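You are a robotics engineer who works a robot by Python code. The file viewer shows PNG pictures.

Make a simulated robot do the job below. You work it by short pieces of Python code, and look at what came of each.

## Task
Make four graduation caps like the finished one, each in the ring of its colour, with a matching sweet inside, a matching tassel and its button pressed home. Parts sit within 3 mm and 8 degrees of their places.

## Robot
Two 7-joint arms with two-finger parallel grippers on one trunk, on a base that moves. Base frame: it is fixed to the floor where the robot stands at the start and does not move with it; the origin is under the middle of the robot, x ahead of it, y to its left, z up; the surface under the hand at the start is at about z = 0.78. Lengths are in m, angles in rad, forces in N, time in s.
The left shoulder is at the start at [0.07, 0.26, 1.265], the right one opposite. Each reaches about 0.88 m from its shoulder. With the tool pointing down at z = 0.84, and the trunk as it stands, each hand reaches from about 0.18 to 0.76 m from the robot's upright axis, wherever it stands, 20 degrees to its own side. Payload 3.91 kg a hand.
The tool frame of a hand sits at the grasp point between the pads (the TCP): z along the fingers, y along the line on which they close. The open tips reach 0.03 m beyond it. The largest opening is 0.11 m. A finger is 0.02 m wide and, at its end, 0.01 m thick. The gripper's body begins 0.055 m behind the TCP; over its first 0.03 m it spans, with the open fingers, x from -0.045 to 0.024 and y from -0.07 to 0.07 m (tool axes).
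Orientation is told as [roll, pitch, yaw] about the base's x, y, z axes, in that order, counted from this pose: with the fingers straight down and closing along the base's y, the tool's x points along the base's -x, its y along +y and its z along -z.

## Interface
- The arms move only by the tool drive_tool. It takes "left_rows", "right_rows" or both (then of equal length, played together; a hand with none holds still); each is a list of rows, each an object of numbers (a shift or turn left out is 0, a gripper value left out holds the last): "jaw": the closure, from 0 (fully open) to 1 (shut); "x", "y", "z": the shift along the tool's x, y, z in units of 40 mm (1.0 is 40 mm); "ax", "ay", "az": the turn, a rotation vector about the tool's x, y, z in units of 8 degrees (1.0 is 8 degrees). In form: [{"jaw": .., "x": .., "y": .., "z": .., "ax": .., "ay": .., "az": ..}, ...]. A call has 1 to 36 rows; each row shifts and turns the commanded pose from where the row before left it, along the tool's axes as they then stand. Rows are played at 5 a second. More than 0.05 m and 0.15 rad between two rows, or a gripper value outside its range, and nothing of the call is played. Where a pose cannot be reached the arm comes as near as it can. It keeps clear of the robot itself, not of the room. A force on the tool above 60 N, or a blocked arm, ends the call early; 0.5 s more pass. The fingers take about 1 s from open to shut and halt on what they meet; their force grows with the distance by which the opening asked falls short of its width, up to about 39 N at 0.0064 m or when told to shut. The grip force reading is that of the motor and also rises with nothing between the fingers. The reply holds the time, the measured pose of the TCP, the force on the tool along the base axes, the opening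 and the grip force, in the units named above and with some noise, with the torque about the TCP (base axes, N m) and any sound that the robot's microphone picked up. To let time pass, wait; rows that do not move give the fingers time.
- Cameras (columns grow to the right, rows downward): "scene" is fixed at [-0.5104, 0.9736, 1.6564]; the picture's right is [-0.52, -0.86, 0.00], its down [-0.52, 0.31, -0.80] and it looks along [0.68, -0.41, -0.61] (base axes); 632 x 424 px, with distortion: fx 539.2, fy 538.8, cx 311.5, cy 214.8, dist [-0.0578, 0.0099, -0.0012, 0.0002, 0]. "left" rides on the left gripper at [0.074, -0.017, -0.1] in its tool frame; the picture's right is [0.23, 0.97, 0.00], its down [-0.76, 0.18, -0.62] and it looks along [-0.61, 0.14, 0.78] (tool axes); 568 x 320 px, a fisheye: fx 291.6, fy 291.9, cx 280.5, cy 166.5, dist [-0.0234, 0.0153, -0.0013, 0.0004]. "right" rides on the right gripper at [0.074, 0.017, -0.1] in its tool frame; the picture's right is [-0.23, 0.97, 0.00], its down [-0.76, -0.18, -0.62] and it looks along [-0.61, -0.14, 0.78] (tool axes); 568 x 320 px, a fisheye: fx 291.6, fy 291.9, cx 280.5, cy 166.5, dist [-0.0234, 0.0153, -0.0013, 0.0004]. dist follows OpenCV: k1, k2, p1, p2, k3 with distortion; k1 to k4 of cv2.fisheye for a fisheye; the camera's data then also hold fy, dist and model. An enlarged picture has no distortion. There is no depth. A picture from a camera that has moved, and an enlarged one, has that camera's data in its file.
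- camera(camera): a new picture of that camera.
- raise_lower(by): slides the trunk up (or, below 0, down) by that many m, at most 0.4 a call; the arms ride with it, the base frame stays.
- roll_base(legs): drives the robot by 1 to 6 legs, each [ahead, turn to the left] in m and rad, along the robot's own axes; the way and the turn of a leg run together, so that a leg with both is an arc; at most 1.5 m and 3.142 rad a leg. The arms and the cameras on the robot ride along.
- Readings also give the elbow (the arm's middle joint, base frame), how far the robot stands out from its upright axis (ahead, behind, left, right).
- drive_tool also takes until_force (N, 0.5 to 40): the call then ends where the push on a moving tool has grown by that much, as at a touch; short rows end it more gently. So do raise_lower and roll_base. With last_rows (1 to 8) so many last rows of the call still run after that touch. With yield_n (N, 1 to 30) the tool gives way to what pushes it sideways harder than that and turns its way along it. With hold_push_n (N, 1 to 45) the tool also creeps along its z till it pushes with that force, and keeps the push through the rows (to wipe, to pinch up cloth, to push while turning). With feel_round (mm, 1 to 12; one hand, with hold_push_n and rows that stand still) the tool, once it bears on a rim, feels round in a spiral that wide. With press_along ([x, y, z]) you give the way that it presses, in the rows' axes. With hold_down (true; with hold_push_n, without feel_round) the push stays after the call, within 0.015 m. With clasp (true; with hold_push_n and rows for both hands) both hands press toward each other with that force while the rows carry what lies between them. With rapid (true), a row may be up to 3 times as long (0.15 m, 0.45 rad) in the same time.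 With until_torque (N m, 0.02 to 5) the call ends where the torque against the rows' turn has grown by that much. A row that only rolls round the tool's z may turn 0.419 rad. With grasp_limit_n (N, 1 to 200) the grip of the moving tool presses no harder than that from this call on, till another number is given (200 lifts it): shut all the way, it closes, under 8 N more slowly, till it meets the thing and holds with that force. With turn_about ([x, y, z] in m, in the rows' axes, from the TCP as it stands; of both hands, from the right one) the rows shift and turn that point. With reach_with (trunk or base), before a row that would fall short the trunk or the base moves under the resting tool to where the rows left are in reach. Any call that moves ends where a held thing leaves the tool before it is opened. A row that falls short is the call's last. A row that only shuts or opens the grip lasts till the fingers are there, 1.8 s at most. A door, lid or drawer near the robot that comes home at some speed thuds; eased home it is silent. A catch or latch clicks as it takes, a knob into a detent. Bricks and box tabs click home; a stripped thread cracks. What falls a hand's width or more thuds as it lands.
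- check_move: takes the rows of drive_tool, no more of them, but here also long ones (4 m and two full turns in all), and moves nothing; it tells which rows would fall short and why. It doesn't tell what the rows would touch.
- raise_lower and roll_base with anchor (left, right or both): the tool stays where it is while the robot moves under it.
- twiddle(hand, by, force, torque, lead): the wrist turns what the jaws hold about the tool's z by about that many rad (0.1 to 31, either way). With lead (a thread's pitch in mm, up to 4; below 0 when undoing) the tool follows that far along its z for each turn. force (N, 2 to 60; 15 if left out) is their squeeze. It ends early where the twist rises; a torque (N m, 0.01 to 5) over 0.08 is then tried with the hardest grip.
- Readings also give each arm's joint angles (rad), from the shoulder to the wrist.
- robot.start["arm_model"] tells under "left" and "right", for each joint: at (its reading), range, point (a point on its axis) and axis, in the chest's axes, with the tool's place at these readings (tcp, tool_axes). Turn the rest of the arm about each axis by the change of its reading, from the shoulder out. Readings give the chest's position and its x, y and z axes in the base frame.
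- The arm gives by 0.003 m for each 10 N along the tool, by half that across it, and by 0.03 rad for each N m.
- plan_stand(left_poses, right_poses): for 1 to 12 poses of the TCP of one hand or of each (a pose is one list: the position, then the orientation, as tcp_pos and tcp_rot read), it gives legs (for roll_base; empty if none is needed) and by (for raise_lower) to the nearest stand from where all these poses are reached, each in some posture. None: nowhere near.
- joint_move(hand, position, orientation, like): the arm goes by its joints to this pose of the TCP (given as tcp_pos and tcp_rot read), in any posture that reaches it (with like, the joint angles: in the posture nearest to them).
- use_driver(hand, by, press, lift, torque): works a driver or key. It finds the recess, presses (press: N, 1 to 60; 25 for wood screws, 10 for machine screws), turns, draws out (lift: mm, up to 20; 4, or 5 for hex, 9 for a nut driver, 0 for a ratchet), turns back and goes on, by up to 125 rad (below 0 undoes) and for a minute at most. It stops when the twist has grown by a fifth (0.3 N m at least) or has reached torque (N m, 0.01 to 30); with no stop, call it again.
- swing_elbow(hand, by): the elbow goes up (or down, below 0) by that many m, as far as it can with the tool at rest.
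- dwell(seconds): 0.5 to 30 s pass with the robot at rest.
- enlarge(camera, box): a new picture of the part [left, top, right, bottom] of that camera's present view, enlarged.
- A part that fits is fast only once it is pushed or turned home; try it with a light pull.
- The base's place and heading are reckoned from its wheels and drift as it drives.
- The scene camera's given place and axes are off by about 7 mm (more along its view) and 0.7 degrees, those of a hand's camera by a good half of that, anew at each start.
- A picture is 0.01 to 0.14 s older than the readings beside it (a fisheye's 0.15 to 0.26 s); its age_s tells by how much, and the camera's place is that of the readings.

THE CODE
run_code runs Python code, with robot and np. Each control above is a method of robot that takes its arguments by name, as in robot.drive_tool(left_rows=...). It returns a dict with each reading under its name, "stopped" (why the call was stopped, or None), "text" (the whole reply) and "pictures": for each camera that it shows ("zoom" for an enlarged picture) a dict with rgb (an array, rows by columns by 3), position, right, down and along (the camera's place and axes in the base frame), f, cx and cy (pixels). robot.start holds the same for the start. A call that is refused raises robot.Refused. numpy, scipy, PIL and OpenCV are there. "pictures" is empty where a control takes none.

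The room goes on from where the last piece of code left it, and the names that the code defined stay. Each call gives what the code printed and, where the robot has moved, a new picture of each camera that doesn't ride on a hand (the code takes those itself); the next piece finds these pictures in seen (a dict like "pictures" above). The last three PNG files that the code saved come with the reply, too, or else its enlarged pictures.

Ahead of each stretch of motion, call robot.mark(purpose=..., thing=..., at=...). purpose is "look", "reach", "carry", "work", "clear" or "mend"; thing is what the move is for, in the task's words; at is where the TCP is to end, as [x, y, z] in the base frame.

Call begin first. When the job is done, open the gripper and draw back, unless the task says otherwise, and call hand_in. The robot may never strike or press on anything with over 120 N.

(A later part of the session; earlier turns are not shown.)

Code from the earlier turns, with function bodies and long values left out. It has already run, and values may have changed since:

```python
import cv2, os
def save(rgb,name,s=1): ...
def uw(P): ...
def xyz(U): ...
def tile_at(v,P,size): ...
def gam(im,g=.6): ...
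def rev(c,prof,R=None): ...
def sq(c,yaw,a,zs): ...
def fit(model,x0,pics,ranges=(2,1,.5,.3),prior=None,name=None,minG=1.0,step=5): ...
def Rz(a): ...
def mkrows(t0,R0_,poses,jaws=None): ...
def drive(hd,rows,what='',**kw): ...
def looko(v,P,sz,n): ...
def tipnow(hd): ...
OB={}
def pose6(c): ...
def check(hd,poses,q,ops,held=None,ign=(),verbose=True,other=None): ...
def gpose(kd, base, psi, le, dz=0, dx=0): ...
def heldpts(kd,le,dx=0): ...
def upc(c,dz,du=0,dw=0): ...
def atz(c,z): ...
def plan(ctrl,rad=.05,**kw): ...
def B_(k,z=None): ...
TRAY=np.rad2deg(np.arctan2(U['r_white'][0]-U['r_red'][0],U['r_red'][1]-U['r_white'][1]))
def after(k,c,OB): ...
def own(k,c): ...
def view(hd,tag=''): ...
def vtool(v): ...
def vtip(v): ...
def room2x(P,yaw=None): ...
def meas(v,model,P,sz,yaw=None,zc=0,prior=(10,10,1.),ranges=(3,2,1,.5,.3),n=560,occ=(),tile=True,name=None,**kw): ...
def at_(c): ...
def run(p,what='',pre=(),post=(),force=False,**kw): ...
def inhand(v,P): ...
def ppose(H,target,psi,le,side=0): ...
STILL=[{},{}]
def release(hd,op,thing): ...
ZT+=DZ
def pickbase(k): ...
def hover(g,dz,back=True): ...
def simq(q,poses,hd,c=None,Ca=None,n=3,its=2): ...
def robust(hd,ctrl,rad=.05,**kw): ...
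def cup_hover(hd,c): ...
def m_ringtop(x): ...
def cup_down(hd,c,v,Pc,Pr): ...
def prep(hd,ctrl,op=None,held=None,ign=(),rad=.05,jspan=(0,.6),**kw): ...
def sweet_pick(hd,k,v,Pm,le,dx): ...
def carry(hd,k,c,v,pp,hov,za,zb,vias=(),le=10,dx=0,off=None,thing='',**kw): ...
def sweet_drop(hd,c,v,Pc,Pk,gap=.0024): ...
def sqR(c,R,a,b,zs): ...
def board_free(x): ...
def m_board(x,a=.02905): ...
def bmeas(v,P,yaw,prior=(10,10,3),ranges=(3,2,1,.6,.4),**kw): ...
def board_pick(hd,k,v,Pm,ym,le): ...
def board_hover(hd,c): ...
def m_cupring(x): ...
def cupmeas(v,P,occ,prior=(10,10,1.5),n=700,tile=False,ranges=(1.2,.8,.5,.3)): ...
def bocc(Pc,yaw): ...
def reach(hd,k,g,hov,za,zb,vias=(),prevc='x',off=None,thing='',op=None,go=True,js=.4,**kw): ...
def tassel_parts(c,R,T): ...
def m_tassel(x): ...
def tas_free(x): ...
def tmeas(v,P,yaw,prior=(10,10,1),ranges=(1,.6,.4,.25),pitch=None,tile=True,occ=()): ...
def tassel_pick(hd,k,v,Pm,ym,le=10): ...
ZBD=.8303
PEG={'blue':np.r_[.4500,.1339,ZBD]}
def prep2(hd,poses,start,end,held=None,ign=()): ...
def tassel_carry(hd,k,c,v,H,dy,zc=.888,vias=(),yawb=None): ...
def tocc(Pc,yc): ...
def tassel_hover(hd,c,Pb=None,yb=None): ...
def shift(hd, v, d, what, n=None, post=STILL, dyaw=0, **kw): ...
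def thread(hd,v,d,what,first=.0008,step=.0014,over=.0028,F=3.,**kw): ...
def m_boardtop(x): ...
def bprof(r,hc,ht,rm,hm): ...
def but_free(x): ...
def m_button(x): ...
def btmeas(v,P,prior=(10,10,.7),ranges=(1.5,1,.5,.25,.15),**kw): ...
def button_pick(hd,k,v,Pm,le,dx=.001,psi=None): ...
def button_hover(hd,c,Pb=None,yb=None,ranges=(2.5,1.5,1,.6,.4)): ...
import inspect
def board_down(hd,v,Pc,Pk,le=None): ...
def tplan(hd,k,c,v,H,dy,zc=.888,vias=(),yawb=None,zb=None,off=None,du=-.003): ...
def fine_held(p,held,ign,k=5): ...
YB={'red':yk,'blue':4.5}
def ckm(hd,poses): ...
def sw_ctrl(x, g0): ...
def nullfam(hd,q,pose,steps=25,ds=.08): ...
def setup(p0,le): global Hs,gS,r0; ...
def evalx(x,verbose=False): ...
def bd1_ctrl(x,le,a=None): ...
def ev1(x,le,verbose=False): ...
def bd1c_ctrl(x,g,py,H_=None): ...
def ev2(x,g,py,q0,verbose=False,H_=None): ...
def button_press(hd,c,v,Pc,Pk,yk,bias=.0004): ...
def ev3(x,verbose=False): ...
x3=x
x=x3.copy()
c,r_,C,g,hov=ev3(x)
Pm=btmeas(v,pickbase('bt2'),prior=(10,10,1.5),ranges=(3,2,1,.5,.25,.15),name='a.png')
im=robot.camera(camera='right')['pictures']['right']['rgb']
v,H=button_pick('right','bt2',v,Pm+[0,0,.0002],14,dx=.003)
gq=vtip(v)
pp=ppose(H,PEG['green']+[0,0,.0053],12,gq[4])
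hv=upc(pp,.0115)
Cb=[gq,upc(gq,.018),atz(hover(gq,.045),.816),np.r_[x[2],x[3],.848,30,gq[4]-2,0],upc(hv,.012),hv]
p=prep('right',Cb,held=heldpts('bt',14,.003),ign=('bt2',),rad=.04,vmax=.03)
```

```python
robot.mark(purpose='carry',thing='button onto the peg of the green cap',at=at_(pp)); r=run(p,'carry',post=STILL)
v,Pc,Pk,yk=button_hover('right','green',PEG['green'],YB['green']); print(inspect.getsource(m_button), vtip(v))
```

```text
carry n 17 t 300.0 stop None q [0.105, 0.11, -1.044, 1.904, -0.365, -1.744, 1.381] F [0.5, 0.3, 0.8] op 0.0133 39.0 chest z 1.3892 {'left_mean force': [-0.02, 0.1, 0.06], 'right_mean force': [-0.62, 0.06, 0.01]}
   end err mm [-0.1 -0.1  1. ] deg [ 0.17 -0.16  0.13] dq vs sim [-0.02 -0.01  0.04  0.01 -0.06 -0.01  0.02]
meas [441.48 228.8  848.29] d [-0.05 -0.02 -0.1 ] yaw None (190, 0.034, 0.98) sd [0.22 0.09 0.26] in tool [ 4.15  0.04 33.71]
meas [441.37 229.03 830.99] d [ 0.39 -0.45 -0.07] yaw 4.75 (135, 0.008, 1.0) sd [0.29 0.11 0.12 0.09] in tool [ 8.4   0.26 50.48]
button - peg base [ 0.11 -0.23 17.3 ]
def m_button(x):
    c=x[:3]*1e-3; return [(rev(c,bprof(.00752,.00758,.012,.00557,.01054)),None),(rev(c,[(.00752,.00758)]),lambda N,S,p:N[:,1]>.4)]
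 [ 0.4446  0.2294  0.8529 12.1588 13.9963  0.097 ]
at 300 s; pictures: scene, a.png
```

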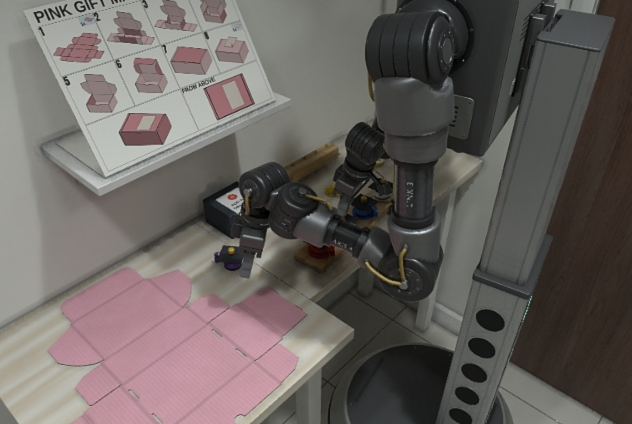

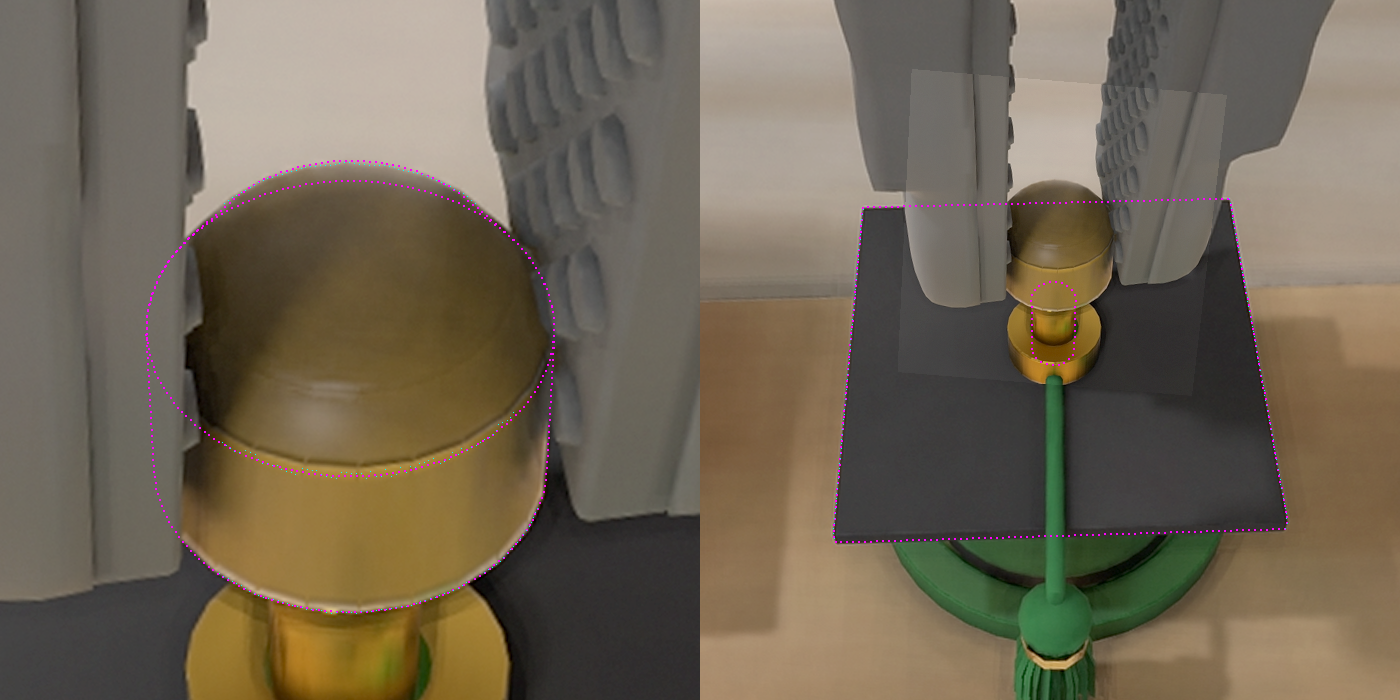

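```python
a=vtip(v); Hc=inhand(v,Pc+[0,0,.006]); goal=ppose(Hc,Pk+[.0005,0,.014+.006],a[3],a[4]+2.2,a[5])
poses=[pose6(a+(goal-a)*f) for f in (.5,1)]; r=drive('right',mkrows(*pose6(a),poses)+list(STILL),'align')
t,R=pose6(goal); H=Hc+np.array([0,0,-.006])@R
v,Pc,Pk,yk=button_hover('right','green',Pk,yk)
```

```text
align n 4 t 301.0 stop None q [0.152, 0.141, -1.124, 1.901, -0.372, -1.721, 1.47] F [-0.3, 1.3, 0.0] op 0.0133 38.8 chest z 1.3892 {'left_mean force': [-0.02, -0.24, 0.33], 'right_mean force': [0.13, 0.05, 0.42]}
meas [440.93 228.97 845.35] d [ 0.13  0.05 -0.06] yaw None (190, 0.055, 1.0) sd [0.24 0.1  0.26] in tool [ 4.26  0.06 33.74]
meas [441.   229.45 831.33] d [-0.37  0.42  0.33] yaw 4.77 (131, 0.019, 1.0) sd [0.35 0.13 0.12 0.1 ] in tool [ 7.98  0.53 47.26]
button - peg base [-0.07 -0.48 14.02]
at 301 s; pictures: scene, a.png
```

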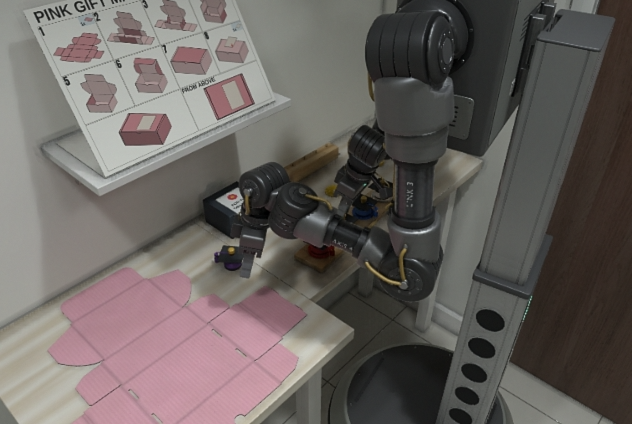

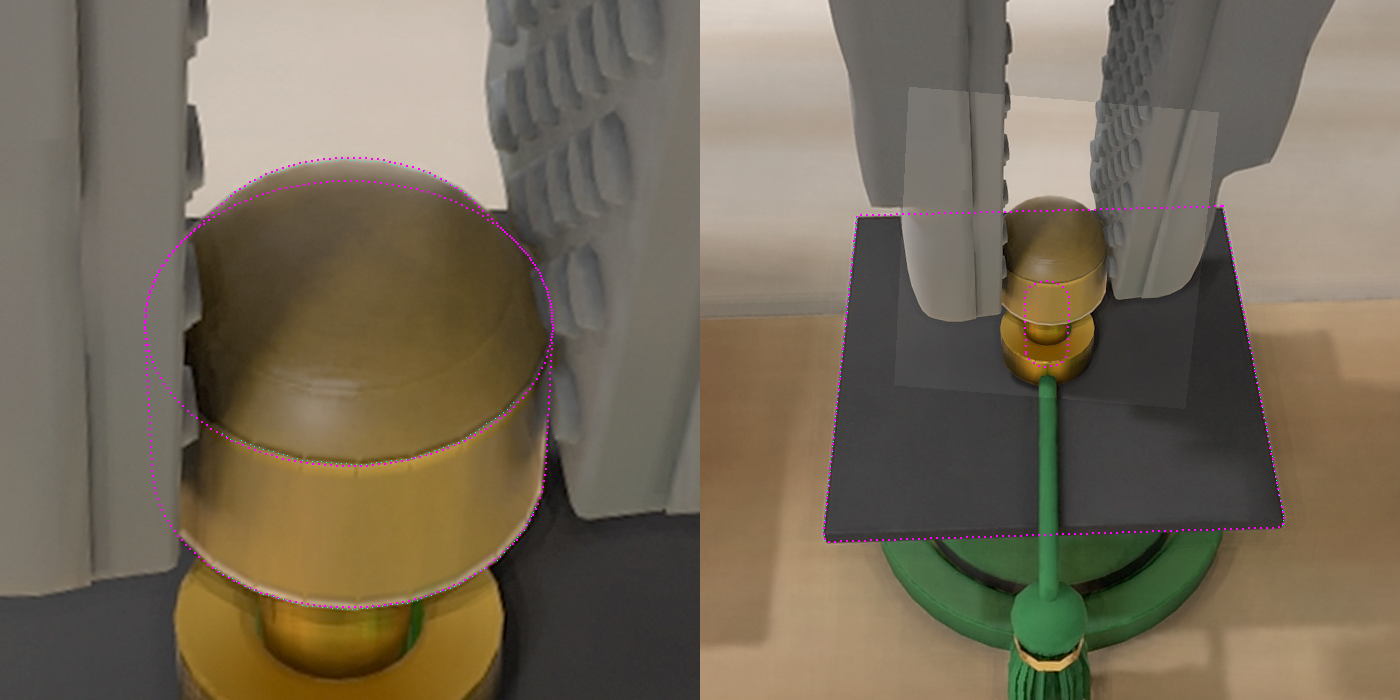

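```python
r,v,Pc,Pk,yk=button_press('right','green',v,Pc,Pk+[0,-.0001,0],yk,bias=.00045)
```

```text
press n 14 t 303.9 stop stopped in row 12 (right hand): the force on the tool changed by as much as was asked; the commanded pose now lies on the row's line, as far along as the tool got q [0.162, 0.145, -1.138, 1.874, -0.368, -1.696, 1.485] F [0.5, -0.9, 1.4] op 0.0133 39.2 chest z 1.3892 {'heard': 'snap', 'stopped in row 12 (right hand)': "the force on the tool changed by as much as was asked; the commanded pose now lies on the row's line, as far along as the tool got"}
   moved [ 1.1  1.  -8.8] wanted [ 0.5  0.4 -8.9]
meas [442.21 229.45 836.2 ] d [0.07 0.03 0.03] yaw None (191, 0.043, 0.99) sd [0.24 0.09 0.25] in tool [ 4.29  0.05 33.63]
meas [443.24 229.45 829.79] d [ 2.24  0.09 -1.54] yaw 4.57 (130, 0.008, 1.0) sd [0.17 0.07 0.11 0.11] in tool [ 5.1  -0.16 40.08]
button - peg base [-1.03  0.    6.42]
at 304 s; pictures: scene, a.png
```

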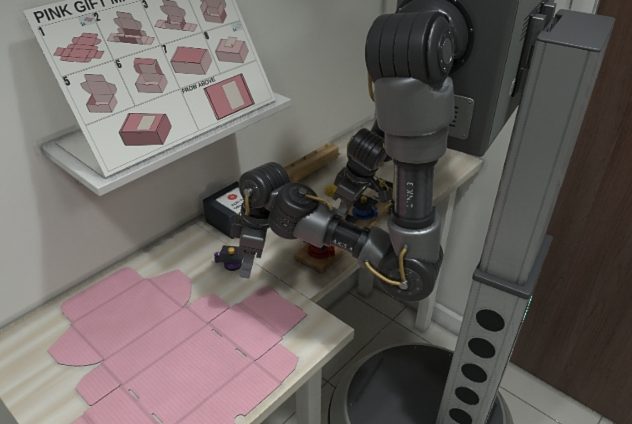

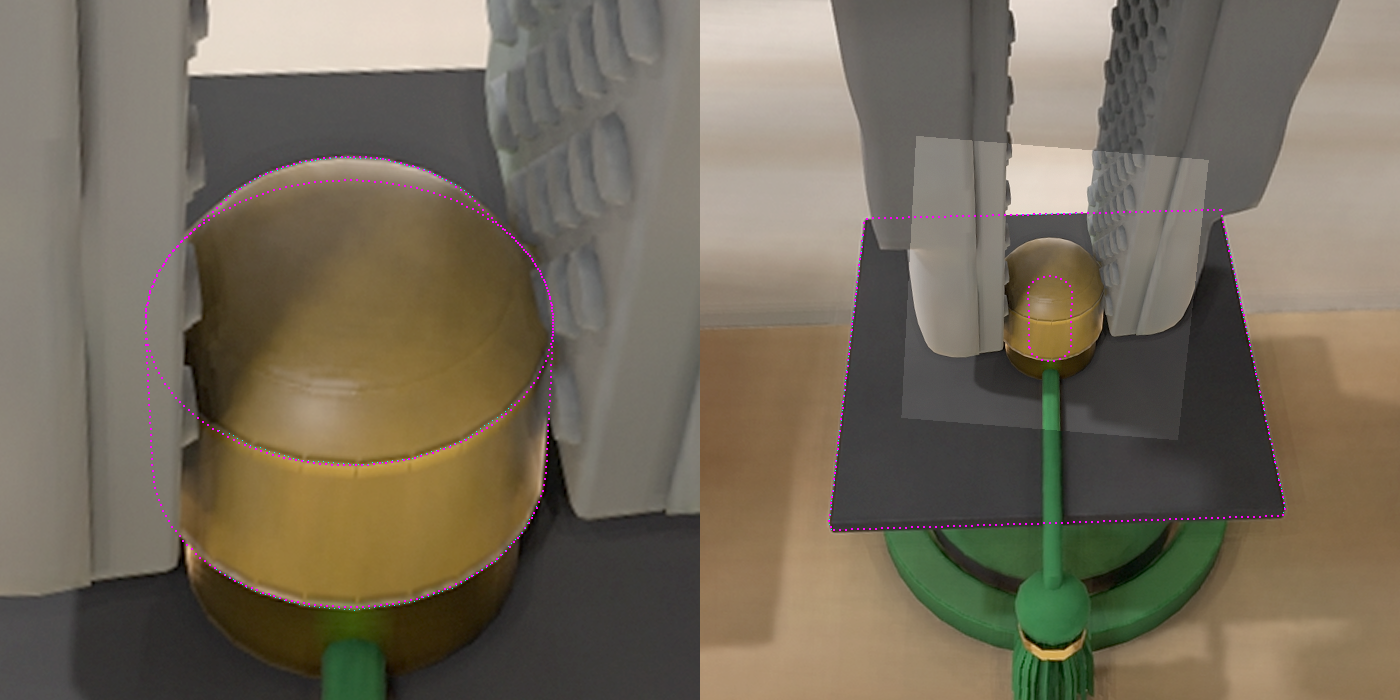

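```python
Hk=inhand(v,Pc-[.0006,0,.0051]); r=release('right',.04,'button'); after('bt2','green',OB)
v=view('right'); t,R=vtool(v); v,Pc,Pk,yk=button_hover('right','green',t+R@Hk,4.7); i0=cv2.resize(fit.ims[0],(700,700))
Pc2,yc2=tmeas(v,Pk+[.0006,0,0],yk-1.5,pitch=2,prior=(.5,.5,.3),ranges=(1,.6,.4,.25),occ=[xyz(rev(Pc,[(.0082,-.002),(.0082,.012)]))]); save(fit.ims[0],'b.png',.8); print('tassel vs board',yc2-yk)
```

```text
open n 1 t 304.5 stop None q [0.162, 0.147, -1.138, 1.876, -0.37, -1.696, 1.485] F [-0.3, 0.4, -0.1] op 0.0403 0.1 chest z 1.3892 {'left_mean force': [0.28, -0.41, -0.21], 'right_mean force': [-0.57, 0.01, 0.63]}
meas [442.35 229.4  837.3 ] d [0.04 0.76 0.05] yaw None (358, 0.057, 1.0) sd [0.21 0.08 0.22] in tool [ 4.17  0.78 33.65]
meas [442.87 229.39 831.09] d [ 1.08  0.73 -1.1 ] yaw 4.74 (120, 0.006, 1.0) sd [0.16 0.08 0.13 0.2 ] in tool [ 5.42  0.67 39.76]
button - peg base [-0.52  0.01  6.21]
tassel [443.28 229.35 831.05] yaw 3.01 [-0.44] (135, 0.014, 0.97) [0.32 0.12 0.29 0.17 1.2 ] in tool [ 5.06  0.54 39.91] yaw in hand -9.22
tassel vs board -1.729321074823865
at 305 s; pictures: scene, a.png, b.png
```

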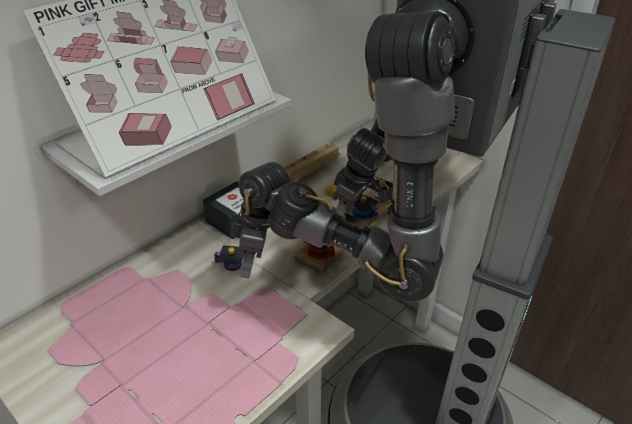

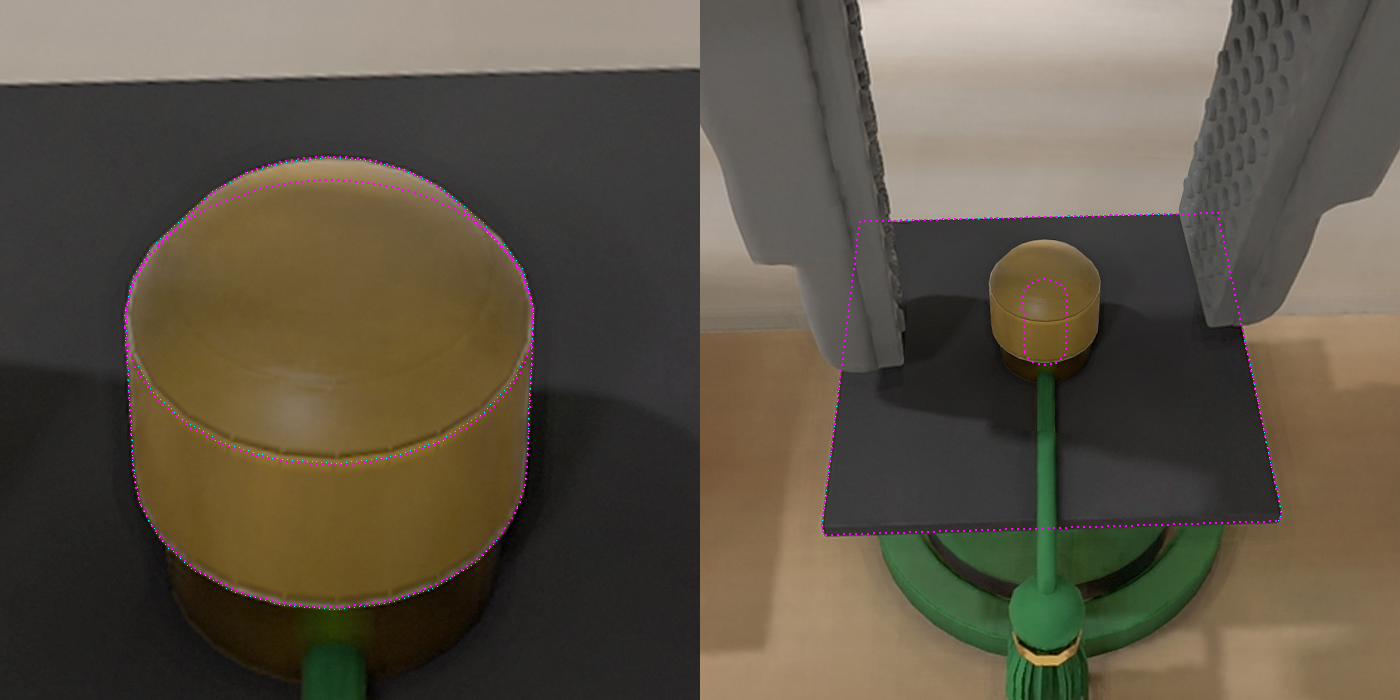

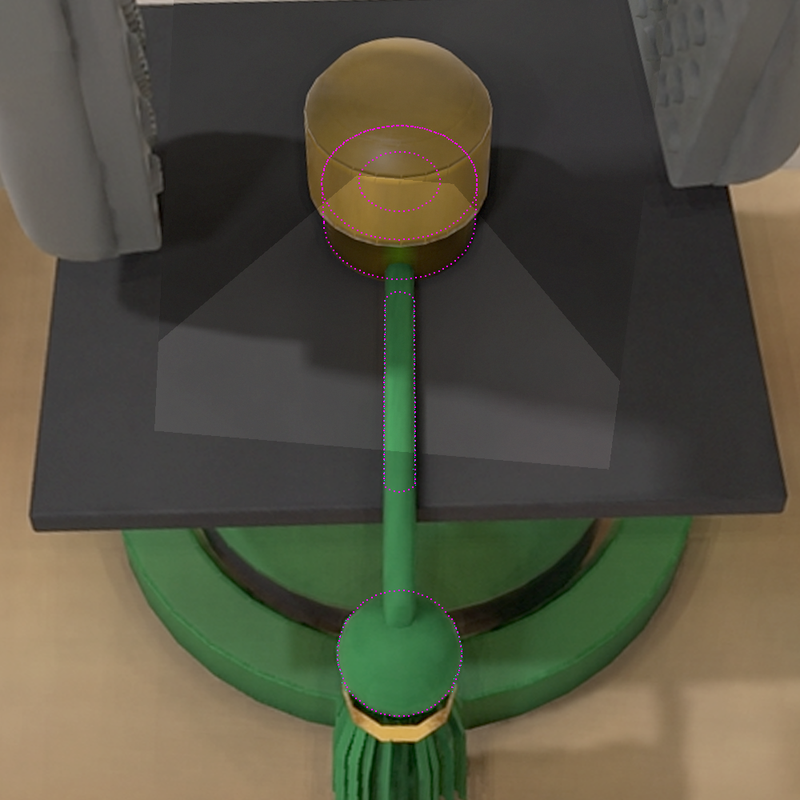

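```python
from scipy.spatial.transform import Rotation as Rot_
def tiltR(x): # pitch>0: front (robot side) edge up ; in the frame of the board's yaw
    Y=Rz(x[3]); return Y@Rot_.from_rotvec(np.deg2rad([x[5],x[4],0])).as_matrix()@Y.T
def m_board6(x,a=.02905):
    c=x[:3]*1e-3; return [((sq(np.zeros(3),x[3],a,(0,-.002)))@tiltR(x).T+c,None)]
def b6(v,P,yaw,occ=(),ranges=(1.5,1,.6,.4,.3),tile=True,sz=.1):
    Pw=xyz(P)
    if tile: tile_at(v,Pw,sz)
    p=looko(v,Pw,sz,900); p['occ']=list(p['occ'])+list(occ)
    x,info=fit(m_board6,np.r_[room2x(P,yaw),0,0],[p],ranges,prior=[10,10,10,10,10,10]); Pm=uw(x[:3])*1e-3
    print('board',(Pm*1e3).round(2),'yaw %.2f pitch %.2f roll %.2f'%(x[3]-15.6,x[4],x[5]),info,fit.sd.round(2)); return Pm,x
occ=tocc(Pk,yk-1.6)+[xyz(rev(Pc,[(.0077,0),(.0077,.012)]))]
Pm6,x6=b6(v,Pk,yk,occ); i1=fit.ims[0]
print('button - board',(Pc-Pm6)*1e3)
Pr=meas(v,m_ringtop,np.r_[Pk[:2]-[.001,0],.8005],.085,occ=occ+[xyz(sq(Pk,yk,.0295,(0,-.002))),xyz(rev(Pk-[0,0,.0362],[(.0213,0),(.0213,.034)]))][:1],prior=(10,10,3),ranges=(2,1.2,.8,.5,.3),n=900)
save(np.hstack([i1,fit.ims[0]]),'a.png',.8); print('board - ring',(Pm6-Pr)*1e3)
```

```text
board [442.65 229.41 831.18] yaw 4.76 pitch -0.20 roll 0.06 (271, 0.006, 1.0) [0.09 0.05 0.11 0.19 0.09 0.29]
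button - board [-0.3006 -0.0064  6.123 ]
meas [442.49 228.71 798.59] d [ 0.62 -0.69 -1.91] yaw None (153, 0.053, 0.84) sd [0.36 0.13 0.77] in tool [14.98  0.1  70.83]
board - ring [ 0.163   0.7021 32.5905]
at 305 s; pictures: a.png
```

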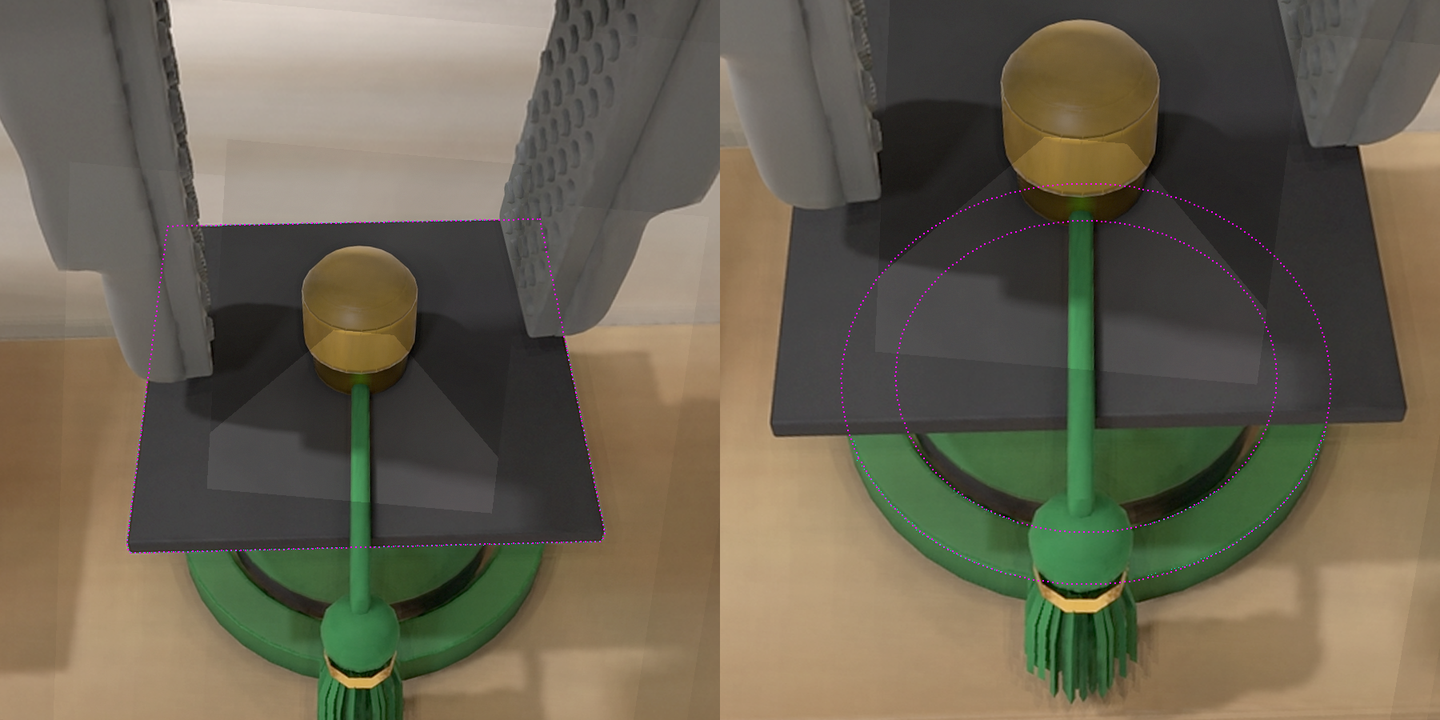

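```python
a=tipnow('right')
for park in ([.43,.02,.93,40,28,0],[.42,.05,.93,25,30,0],[.42,-.03,.92,55,30,0],[.44,-.04,.92,60,22,0]):
    ctrl=[a,atz(a,.878),np.array(park)]; p=prep('right',ctrl,op=.08,jspan=(.4,1),rad=.04,vmax=.035); robust('right',ctrl,.04,vmax=.035)
    t,R=pose6(np.array(park)); cp=t+R@[.074,.017,-.1]; al=R@[-.61,-.14,.78]
    for c in ('white','blue','green','red'):
        d=B_('r_'+c,.825)-cp; dt=(B_('r_'+c,.825)-t)@R; s=(-.055+.1)/(dt[2]+.1); xb_=.074+(dt[0]-.074)*s; yb_=.017+(dt[1]-.017)*s
        print('   ',c,'dist %.2f off-axis %.0f'%(np.linalg.norm(d),np.degrees(np.arccos(d@al/np.linalg.norm(d)))),'hidden by palm' if xb_<.026 and abs(yb_)<.075 else '',(dt*1e3).round())
```

```text
n 10 e 0.0000 marg 0.00 (j4@9) dq 0.29 arm -0.033 rightwall hand (0.144, 'shelf', 1) obj (0.012, 'Pgreen', 0) held  other 0.13 q [-0.3   0.79 -0.65  2.51 -0.48 -1.26  0.99]
NOT OK every row is in reach
  robust [('rightwall', -0.034, array([-0.3,  0.8, -0.7,  2.5, -0.5, -1.3,  1. ])), ('rightwall', -0.033, array([-0.3,  0.8, -0.6,  2.5, -0.5, -1.3,  1. ])), ('rightwall', -0.034, array([-0.3,  0.8, -0.7,  2.5, -0.5, -1.3,  1. ]))]
    white dist 0.24 off-axis 25  [ 21.  -5. 138.]
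    blue dist 0.29 off-axis 26  [-28.  74. 164.]
    green dist 0.35 off-axis 32  [-77. 153. 190.]
    red dist 0.43 off-axis 38  [-126.  232.  216.]
  n 9 e 0.0000 marg 0.00 (j4@8) dq 0.16 arm 0.022 rightwall hand (0.145, 'shelf', 0) obj (0.012, 'Pgreen', 0) held  other 0.13 q [ 0.18  0.71 -1.23  2.51 -0.88 -1.66  1.97]
  robust [('rightwall', 0.022, array([ 0.2,  0.7, -1.2,  2.5, -0.9, -1.7,  2. ])), ('rightwall', 0.022, array([ 0.1,  0.7, -1.2,  2.5, -0.9, -1.7,  1.9])), ('rightwall', 0.023, array([ 0.2,  0.7, -1.3,  2.5, -0.9, -1.7,  2. ]))]
    white dist 0.24 off-axis 27  [ 27. -27. 135.]
    blue dist 0.27 off-axis 28  [ -1.  63. 152.]
    green dist 0.32 off-axis 37  [-30. 154. 168.]
    red dist 0.39 off-axis 46  [-58. 244. 185.]
  n 12 e 0.0000 marg 0.05 (j4@9) dq 0.23 arm -0.087 rightwall hand (0.144, 'shelf', 1) obj (0.012, 'Pgreen', 0) held  other 0.13 q [-0.53  0.97 -0.41  2.45 -0.5  -0.85  0.79]
NOT OK every row is in reach
  robust [('rightwall', -0.092, array([-0.5,  1. , -0.5,  2.5, -0.4, -0.9,  0.8])), ('rightwall', -0.095, array([-0.5,  1. , -0.5,  2.5, -0.4, -0.9,  0.8])), ('rightwall', -0.077, array([-0.6,  0.9, -0.3,  2.5, -0.6, -0.8,  0.8]))]
    white dist 0.27 off-axis 19  [-19.   8. 151.]
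    blue dist 0.33 off-axis 20  [-83.  69. 188.]
    green dist 0.41 off-axis 25  [-147.  131.  225.]
    red dist 0.49 off-axis 29  [-211.  194.  261.]
  n 12 e 0.0000 marg 0.04 (j4@10) dq 0.72 arm 0.053 self hand (0.143, 'shelf', 1) obj (0.012, 'Pgreen', 0) held  other 0.13 q [-0.43  0.24 -0.27  2.47  1.32 -1.86 -1.76]
  robust [('rightwall', 0.111, array([-0.4,  0.3, -0.3,  2.5,  1.3, -1.9, -1.8])), ('rightwall', 0.118, array([-0.4,  0.2, -0.2,  2.5,  1.3, -1.9, -1.8])), ('rightwall', 0.096, array([-0.4,  0.3, -0.3,  2.5,  1.4, -1.8, -1.7]))]
    white dist 0.27 off-axis 17  [-35.  23. 147.]
    blue dist 0.34 off-axis 19  [-108.   78.  176.]
    green dist 0.41 off-axis 24  [-181.  134.  206.]
    red dist 0.50 off-axis 29  [-254.  189.  235.]
at 305 s; pictures: scene
```

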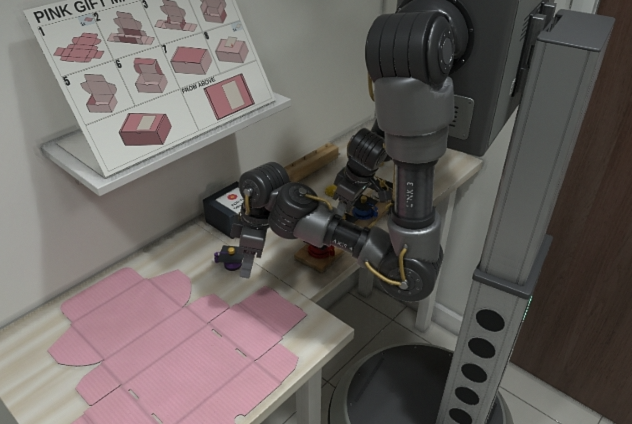

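```python
for park in ([.45,.15,.935,12,22,0],[.46,.16,.94,12,18,0],[.455,.17,.93,12,24,0],[.47,.14,.94,15,22,0]):
    ctrl=[a,atz(a,.885),np.array(park)]; p=prep('right',ctrl,op=.08,jspan=(.5,1),rad=.04,vmax=.035); robust('right',ctrl,.04,vmax=.035)
```

```text
n 7 e 0.0000 marg 0.10 (j6@6) dq 0.11 arm 0.025 self hand (0.142, 'shelf', 1) obj (0.012, 'Pgreen', 0) held  other 0.13 q [ 0.07  0.3  -1.02  2.31 -0.36 -1.91  1.36]
  robust [('shelf', 0.142, array([ 0.1,  0.3, -1. ,  2.3, -0.4, -1.9,  1.4])), ('shelf', 0.142, array([ 0. ,  0.3, -1. ,  2.3, -0.4, -1.9,  1.4])), ('shelf', 0.142, array([ 0.1,  0.3, -1.1,  2.3, -0.3, -1.9,  1.4]))]
  n 7 e 0.0000 marg 0.06 (j6@6) dq 0.10 arm 0.042 self hand (0.13, 'shelf', 5) obj (0.012, 'Pgreen', 0) held  other 0.13 q [ 0.02  0.2  -0.89  2.28 -0.29 -1.95  1.15]
  robust [('shelf', 0.14, array([ 0. ,  0.2, -0.9,  2.3, -0.3, -2. ,  1.1])), ('shelf', 0.14, array([-0. ,  0.2, -0.8,  2.3, -0.3, -2. ,  1.2])), ('shelf', 0.14, array([ 0. ,  0.2, -0.9,  2.3, -0.2, -1.9,  1.1]))]
  n 6 e 0.0000 marg 0.11 (j6@5) dq 0.11 arm 0.031 self hand (0.142, 'shelf', 1) obj (0.012, 'Pgreen', 0) held  other 0.13 q [ 0.14  0.27 -1.09  2.25 -0.4  -1.89  1.47]
  robust [('shelf', 0.142, array([ 0.1,  0.3, -1.1,  2.3, -0.4, -1.9,  1.5])), ('shelf', 0.142, array([ 0.1,  0.3, -1. ,  2.2, -0.5, -1.9,  1.5])), ('shelf', 0.142, array([ 0.2,  0.3, -1.1,  2.3, -0.3, -1.9,  1.5]))]
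  n 7 e 0.0000 marg 0.14 (j6@5) dq 0.11 arm 0.037 self hand (0.139, 'shelf', 4) obj (0.012, 'Pgreen', 0) held  other 0.13 q [ 0.03  0.3  -0.91  2.33 -0.31 -1.87  1.16]
  robust [('shelf', 0.142, array([ 0. ,  0.3, -0.9,  2.3, -0.3, -1.9,  1.2])), ('shelf', 0.142, array([-0. ,  0.3, -0.9,  2.3, -0.4, -1.9,  1.2])), ('shelf', 0.142, array([ 0.1,  0.3, -1. ,  2.3, -0.3, -1.9,  1.2]))]
at 305 s; pictures: scene
```

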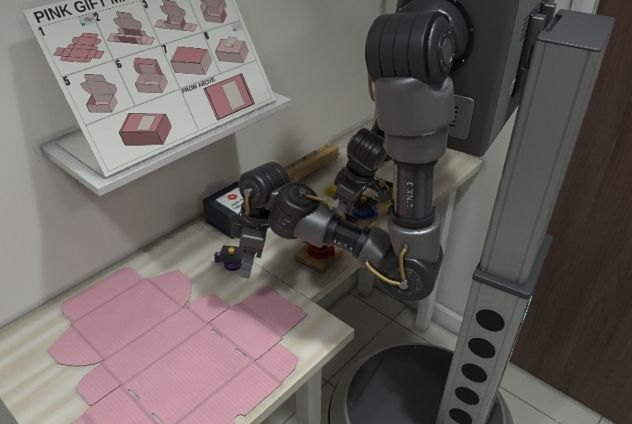

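```python
park=np.array([.475,.15,.945,15,21,0]); ctrl=[a,atz(a,.885),park]; p=prep('right',ctrl,op=.09,jspan=(.45,1),rad=.04,vmax=.035); rb=robust('right',ctrl,.04,vmax=.035)
robot.mark(purpose='clear',thing='right hand away from the finished caps',at=at_(park)); r=run(p,'retreat',post=STILL)
im=robot.camera(camera='right')['pictures']['right']['rgb']; save(cv2.resize(gam(im,.75)[::-1,::-1],None,fx=2.4,fy=2.4,interpolation=cv2.INTER_CUBIC),'a.png')
im=robot.camera(camera='left')['pictures']['left']['rgb']; save(cv2.resize(gam(im,.75)[::-1,::-1],None,fx=2,fy=2,interpolation=cv2.INTER_CUBIC),'b.png')
```

```text
n 7 e 0.0000 marg 0.11 (j6@6) dq 0.11 arm 0.043 self hand (0.13, 'shelf', 4) obj (0.012, 'Pgreen', 0) held  other 0.13 q [ 0.03  0.25 -0.87  2.31 -0.29 -1.9   1.1 ]
  robust [('shelf', 0.141, array([ 0. ,  0.2, -0.9,  2.3, -0.3, -1.9,  1.1])), ('shelf', 0.141, array([-0. ,  0.2, -0.8,  2.3, -0.3, -1.9,  1.1])), ('shelf', 0.141, array([ 0.1,  0.3, -0.9,  2.3, -0.2, -1.9,  1.1]))]
retreat n 9 t 306.7 stop None q [0.031, 0.243, -0.885, 2.313, -0.288, -1.909, 1.107] F [0.2, -1.2, -0.6] op 0.0903 0.0 chest z 1.3892 {'left_mean force': [-0.09, 0.33, -0.06], 'right_mean force': [-0.06, 0.22, 0.2]}
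   end err mm [-0.4  1.6  0.8] deg [-0.15  0.12  0.01] dq vs sim [ 0.01 -0.   -0.01  0.    0.   -0.01  0.01]
at 307 s; pictures: scene, a.png, b.png
```

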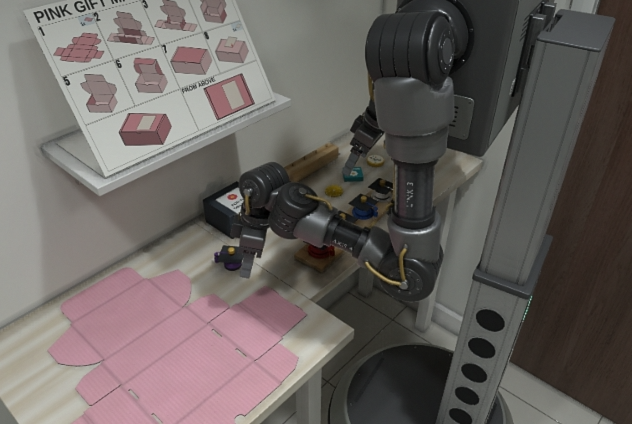

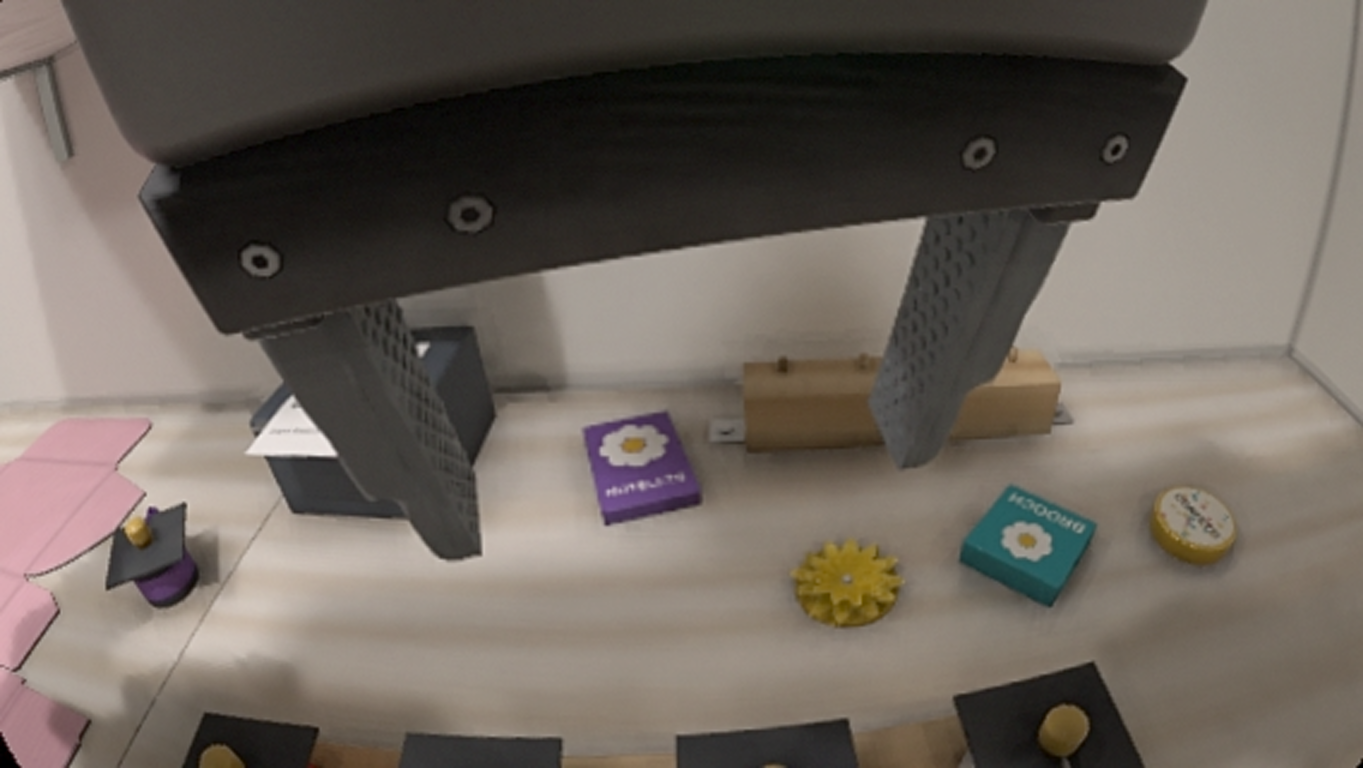

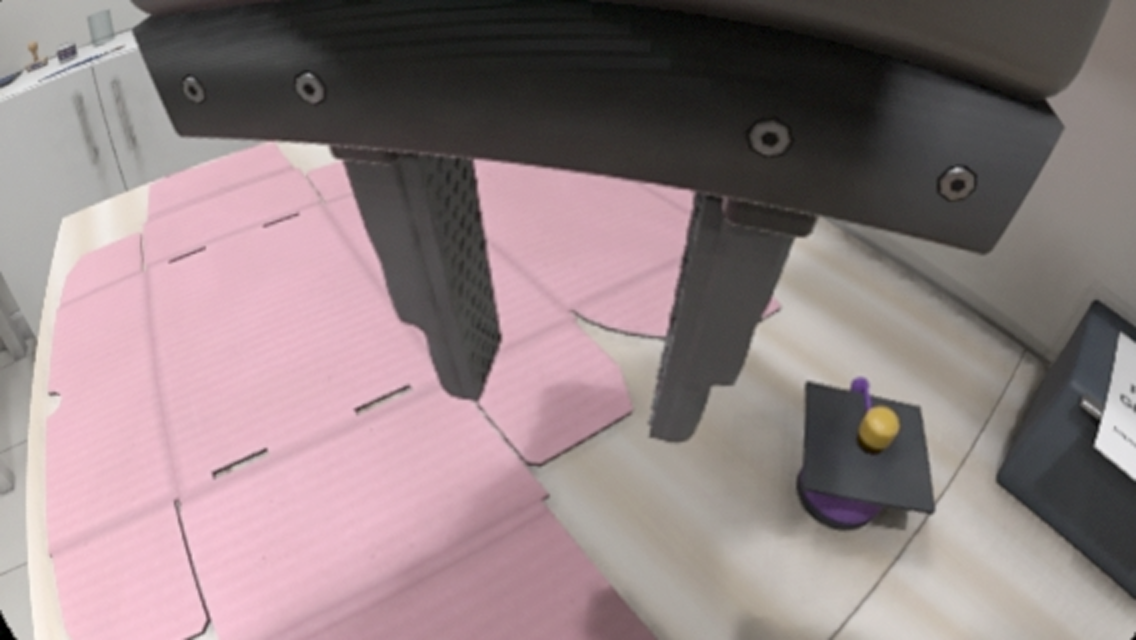

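```python
v=view('right'); ims=[]
for c in ('red','green','blue','white'):
    P=PEG[c].copy(); P[2]=ZBD
    try:
        Pw=xyz(P+Rz(TRAY)@[.015,0,0])
        try: tile_at(v,Pw,.09)
        except Exception as e: pass
        pic=looko(v,Pw,.1,400); pic['occ']=list(pic['occ'])+[xyz(rev(P,[(.0085,0),(.0085,.018)]))]
        x,info=fit(m_board6,np.r_[room2x(P,TRAY),0,0],[pic],(2.5,1.5,1,.6),prior=[10,10,.3,10,.1,.1]); Pm=uw(x[:3])*1e-3
        print(c,'board - ring centre',((Pm-B_('r_'+c,ZBD))*1e3).round(1),'yaw %.1f'%(x[3]-15.6),info); ims.append(fit.ims[0])
    except Exception as e: print(c,'failed',repr(e)[:100])
save(np.hstack(ims),'a.png')
vl=view('left'); Pm,ym=bmeas(vl,np.r_[.564,.494,ZT+.0362],35.5,occ=[xyz(rev(np.r_[.564,.494,ZT+.0362],[(.009,0),(.009,.019)]))],prior=(10,10,1)); i1=fit.ims[0]
Pb=btmeas(vl,Pm+[0,0,.0055],prior=(10,10,.3)); d=Pb-Pm; t,R=vtool(vl); ray=Pb-(t+R@[.074,-.017,-.1]); s=-(d[:2]@ray[:2])/(ray[:2]@ray[:2]); print('model button on the axis',((d+s*ray)*1e3).round(2)); save(np.hstack([i1,fit.ims[0]]),'b.png')
z=robot.enlarge(camera='scene',box=[280,165,420,275])['pictures']['zoom']['rgb']; save(gam(z,.75),'c.png')
```

```text
red board - ring centre [ 0.4 -1.3  0.1] yaw 5.7 (122, 0.016, 0.99)
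green board - ring centre [ 1.  -0.7  0.3] yaw 4.6 (124, 0.022, 0.99)
blue board - ring centre [-0.5 -0.9  0.3] yaw 4.4 (97, 0.028, 1.0)
white board - ring centre [ 0.3 -1.   0.3] yaw 4.8 (144, 0.016, 0.97)
meas [562.04 491.72 812.98] d [-1.96 -2.28 -1.02] yaw 35.42 (179, 0.019, 0.99) sd [0.2  0.12 0.18 0.1 ] in tool [ -40.69 -115.2   105.81]
meas [562.2  491.75 818.68] d [0.15 0.04 0.2 ] yaw None (358, 0.048, 0.98) sd [0.29 0.13 0.27] in tool [ -42.11 -115.25  100.28]
model button on the axis [-0.    0.02  5.84]
at 307 s; pictures: a.png, b.png, c.png
```

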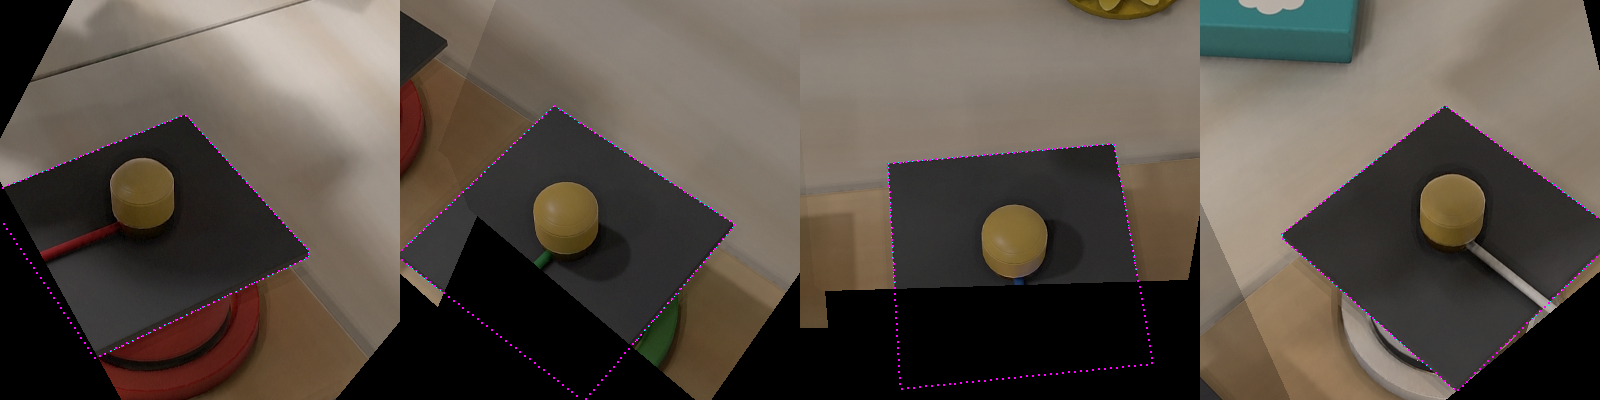

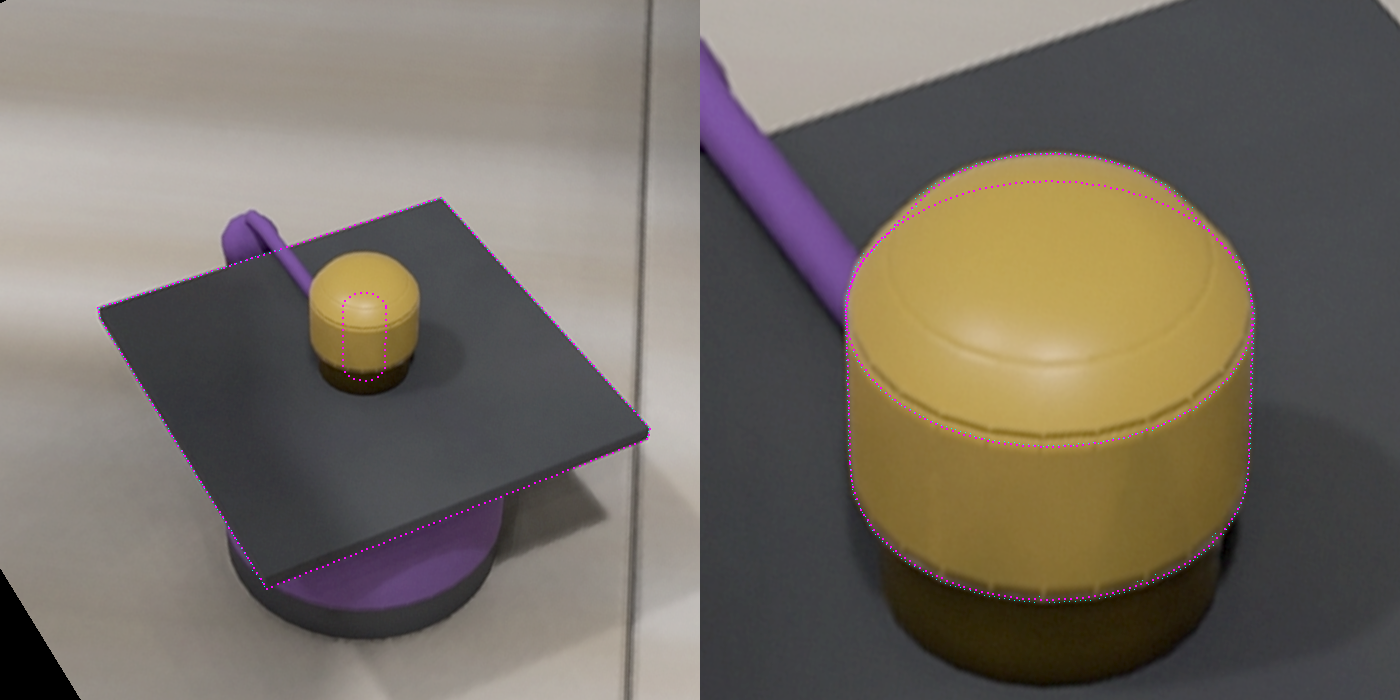

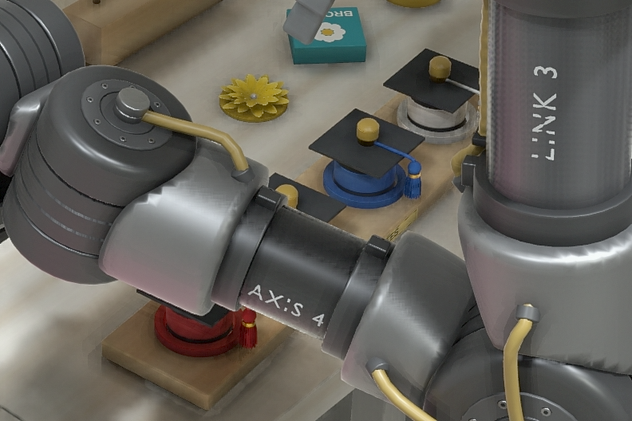

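Request:
hand_in()

```text
Handed in.
```

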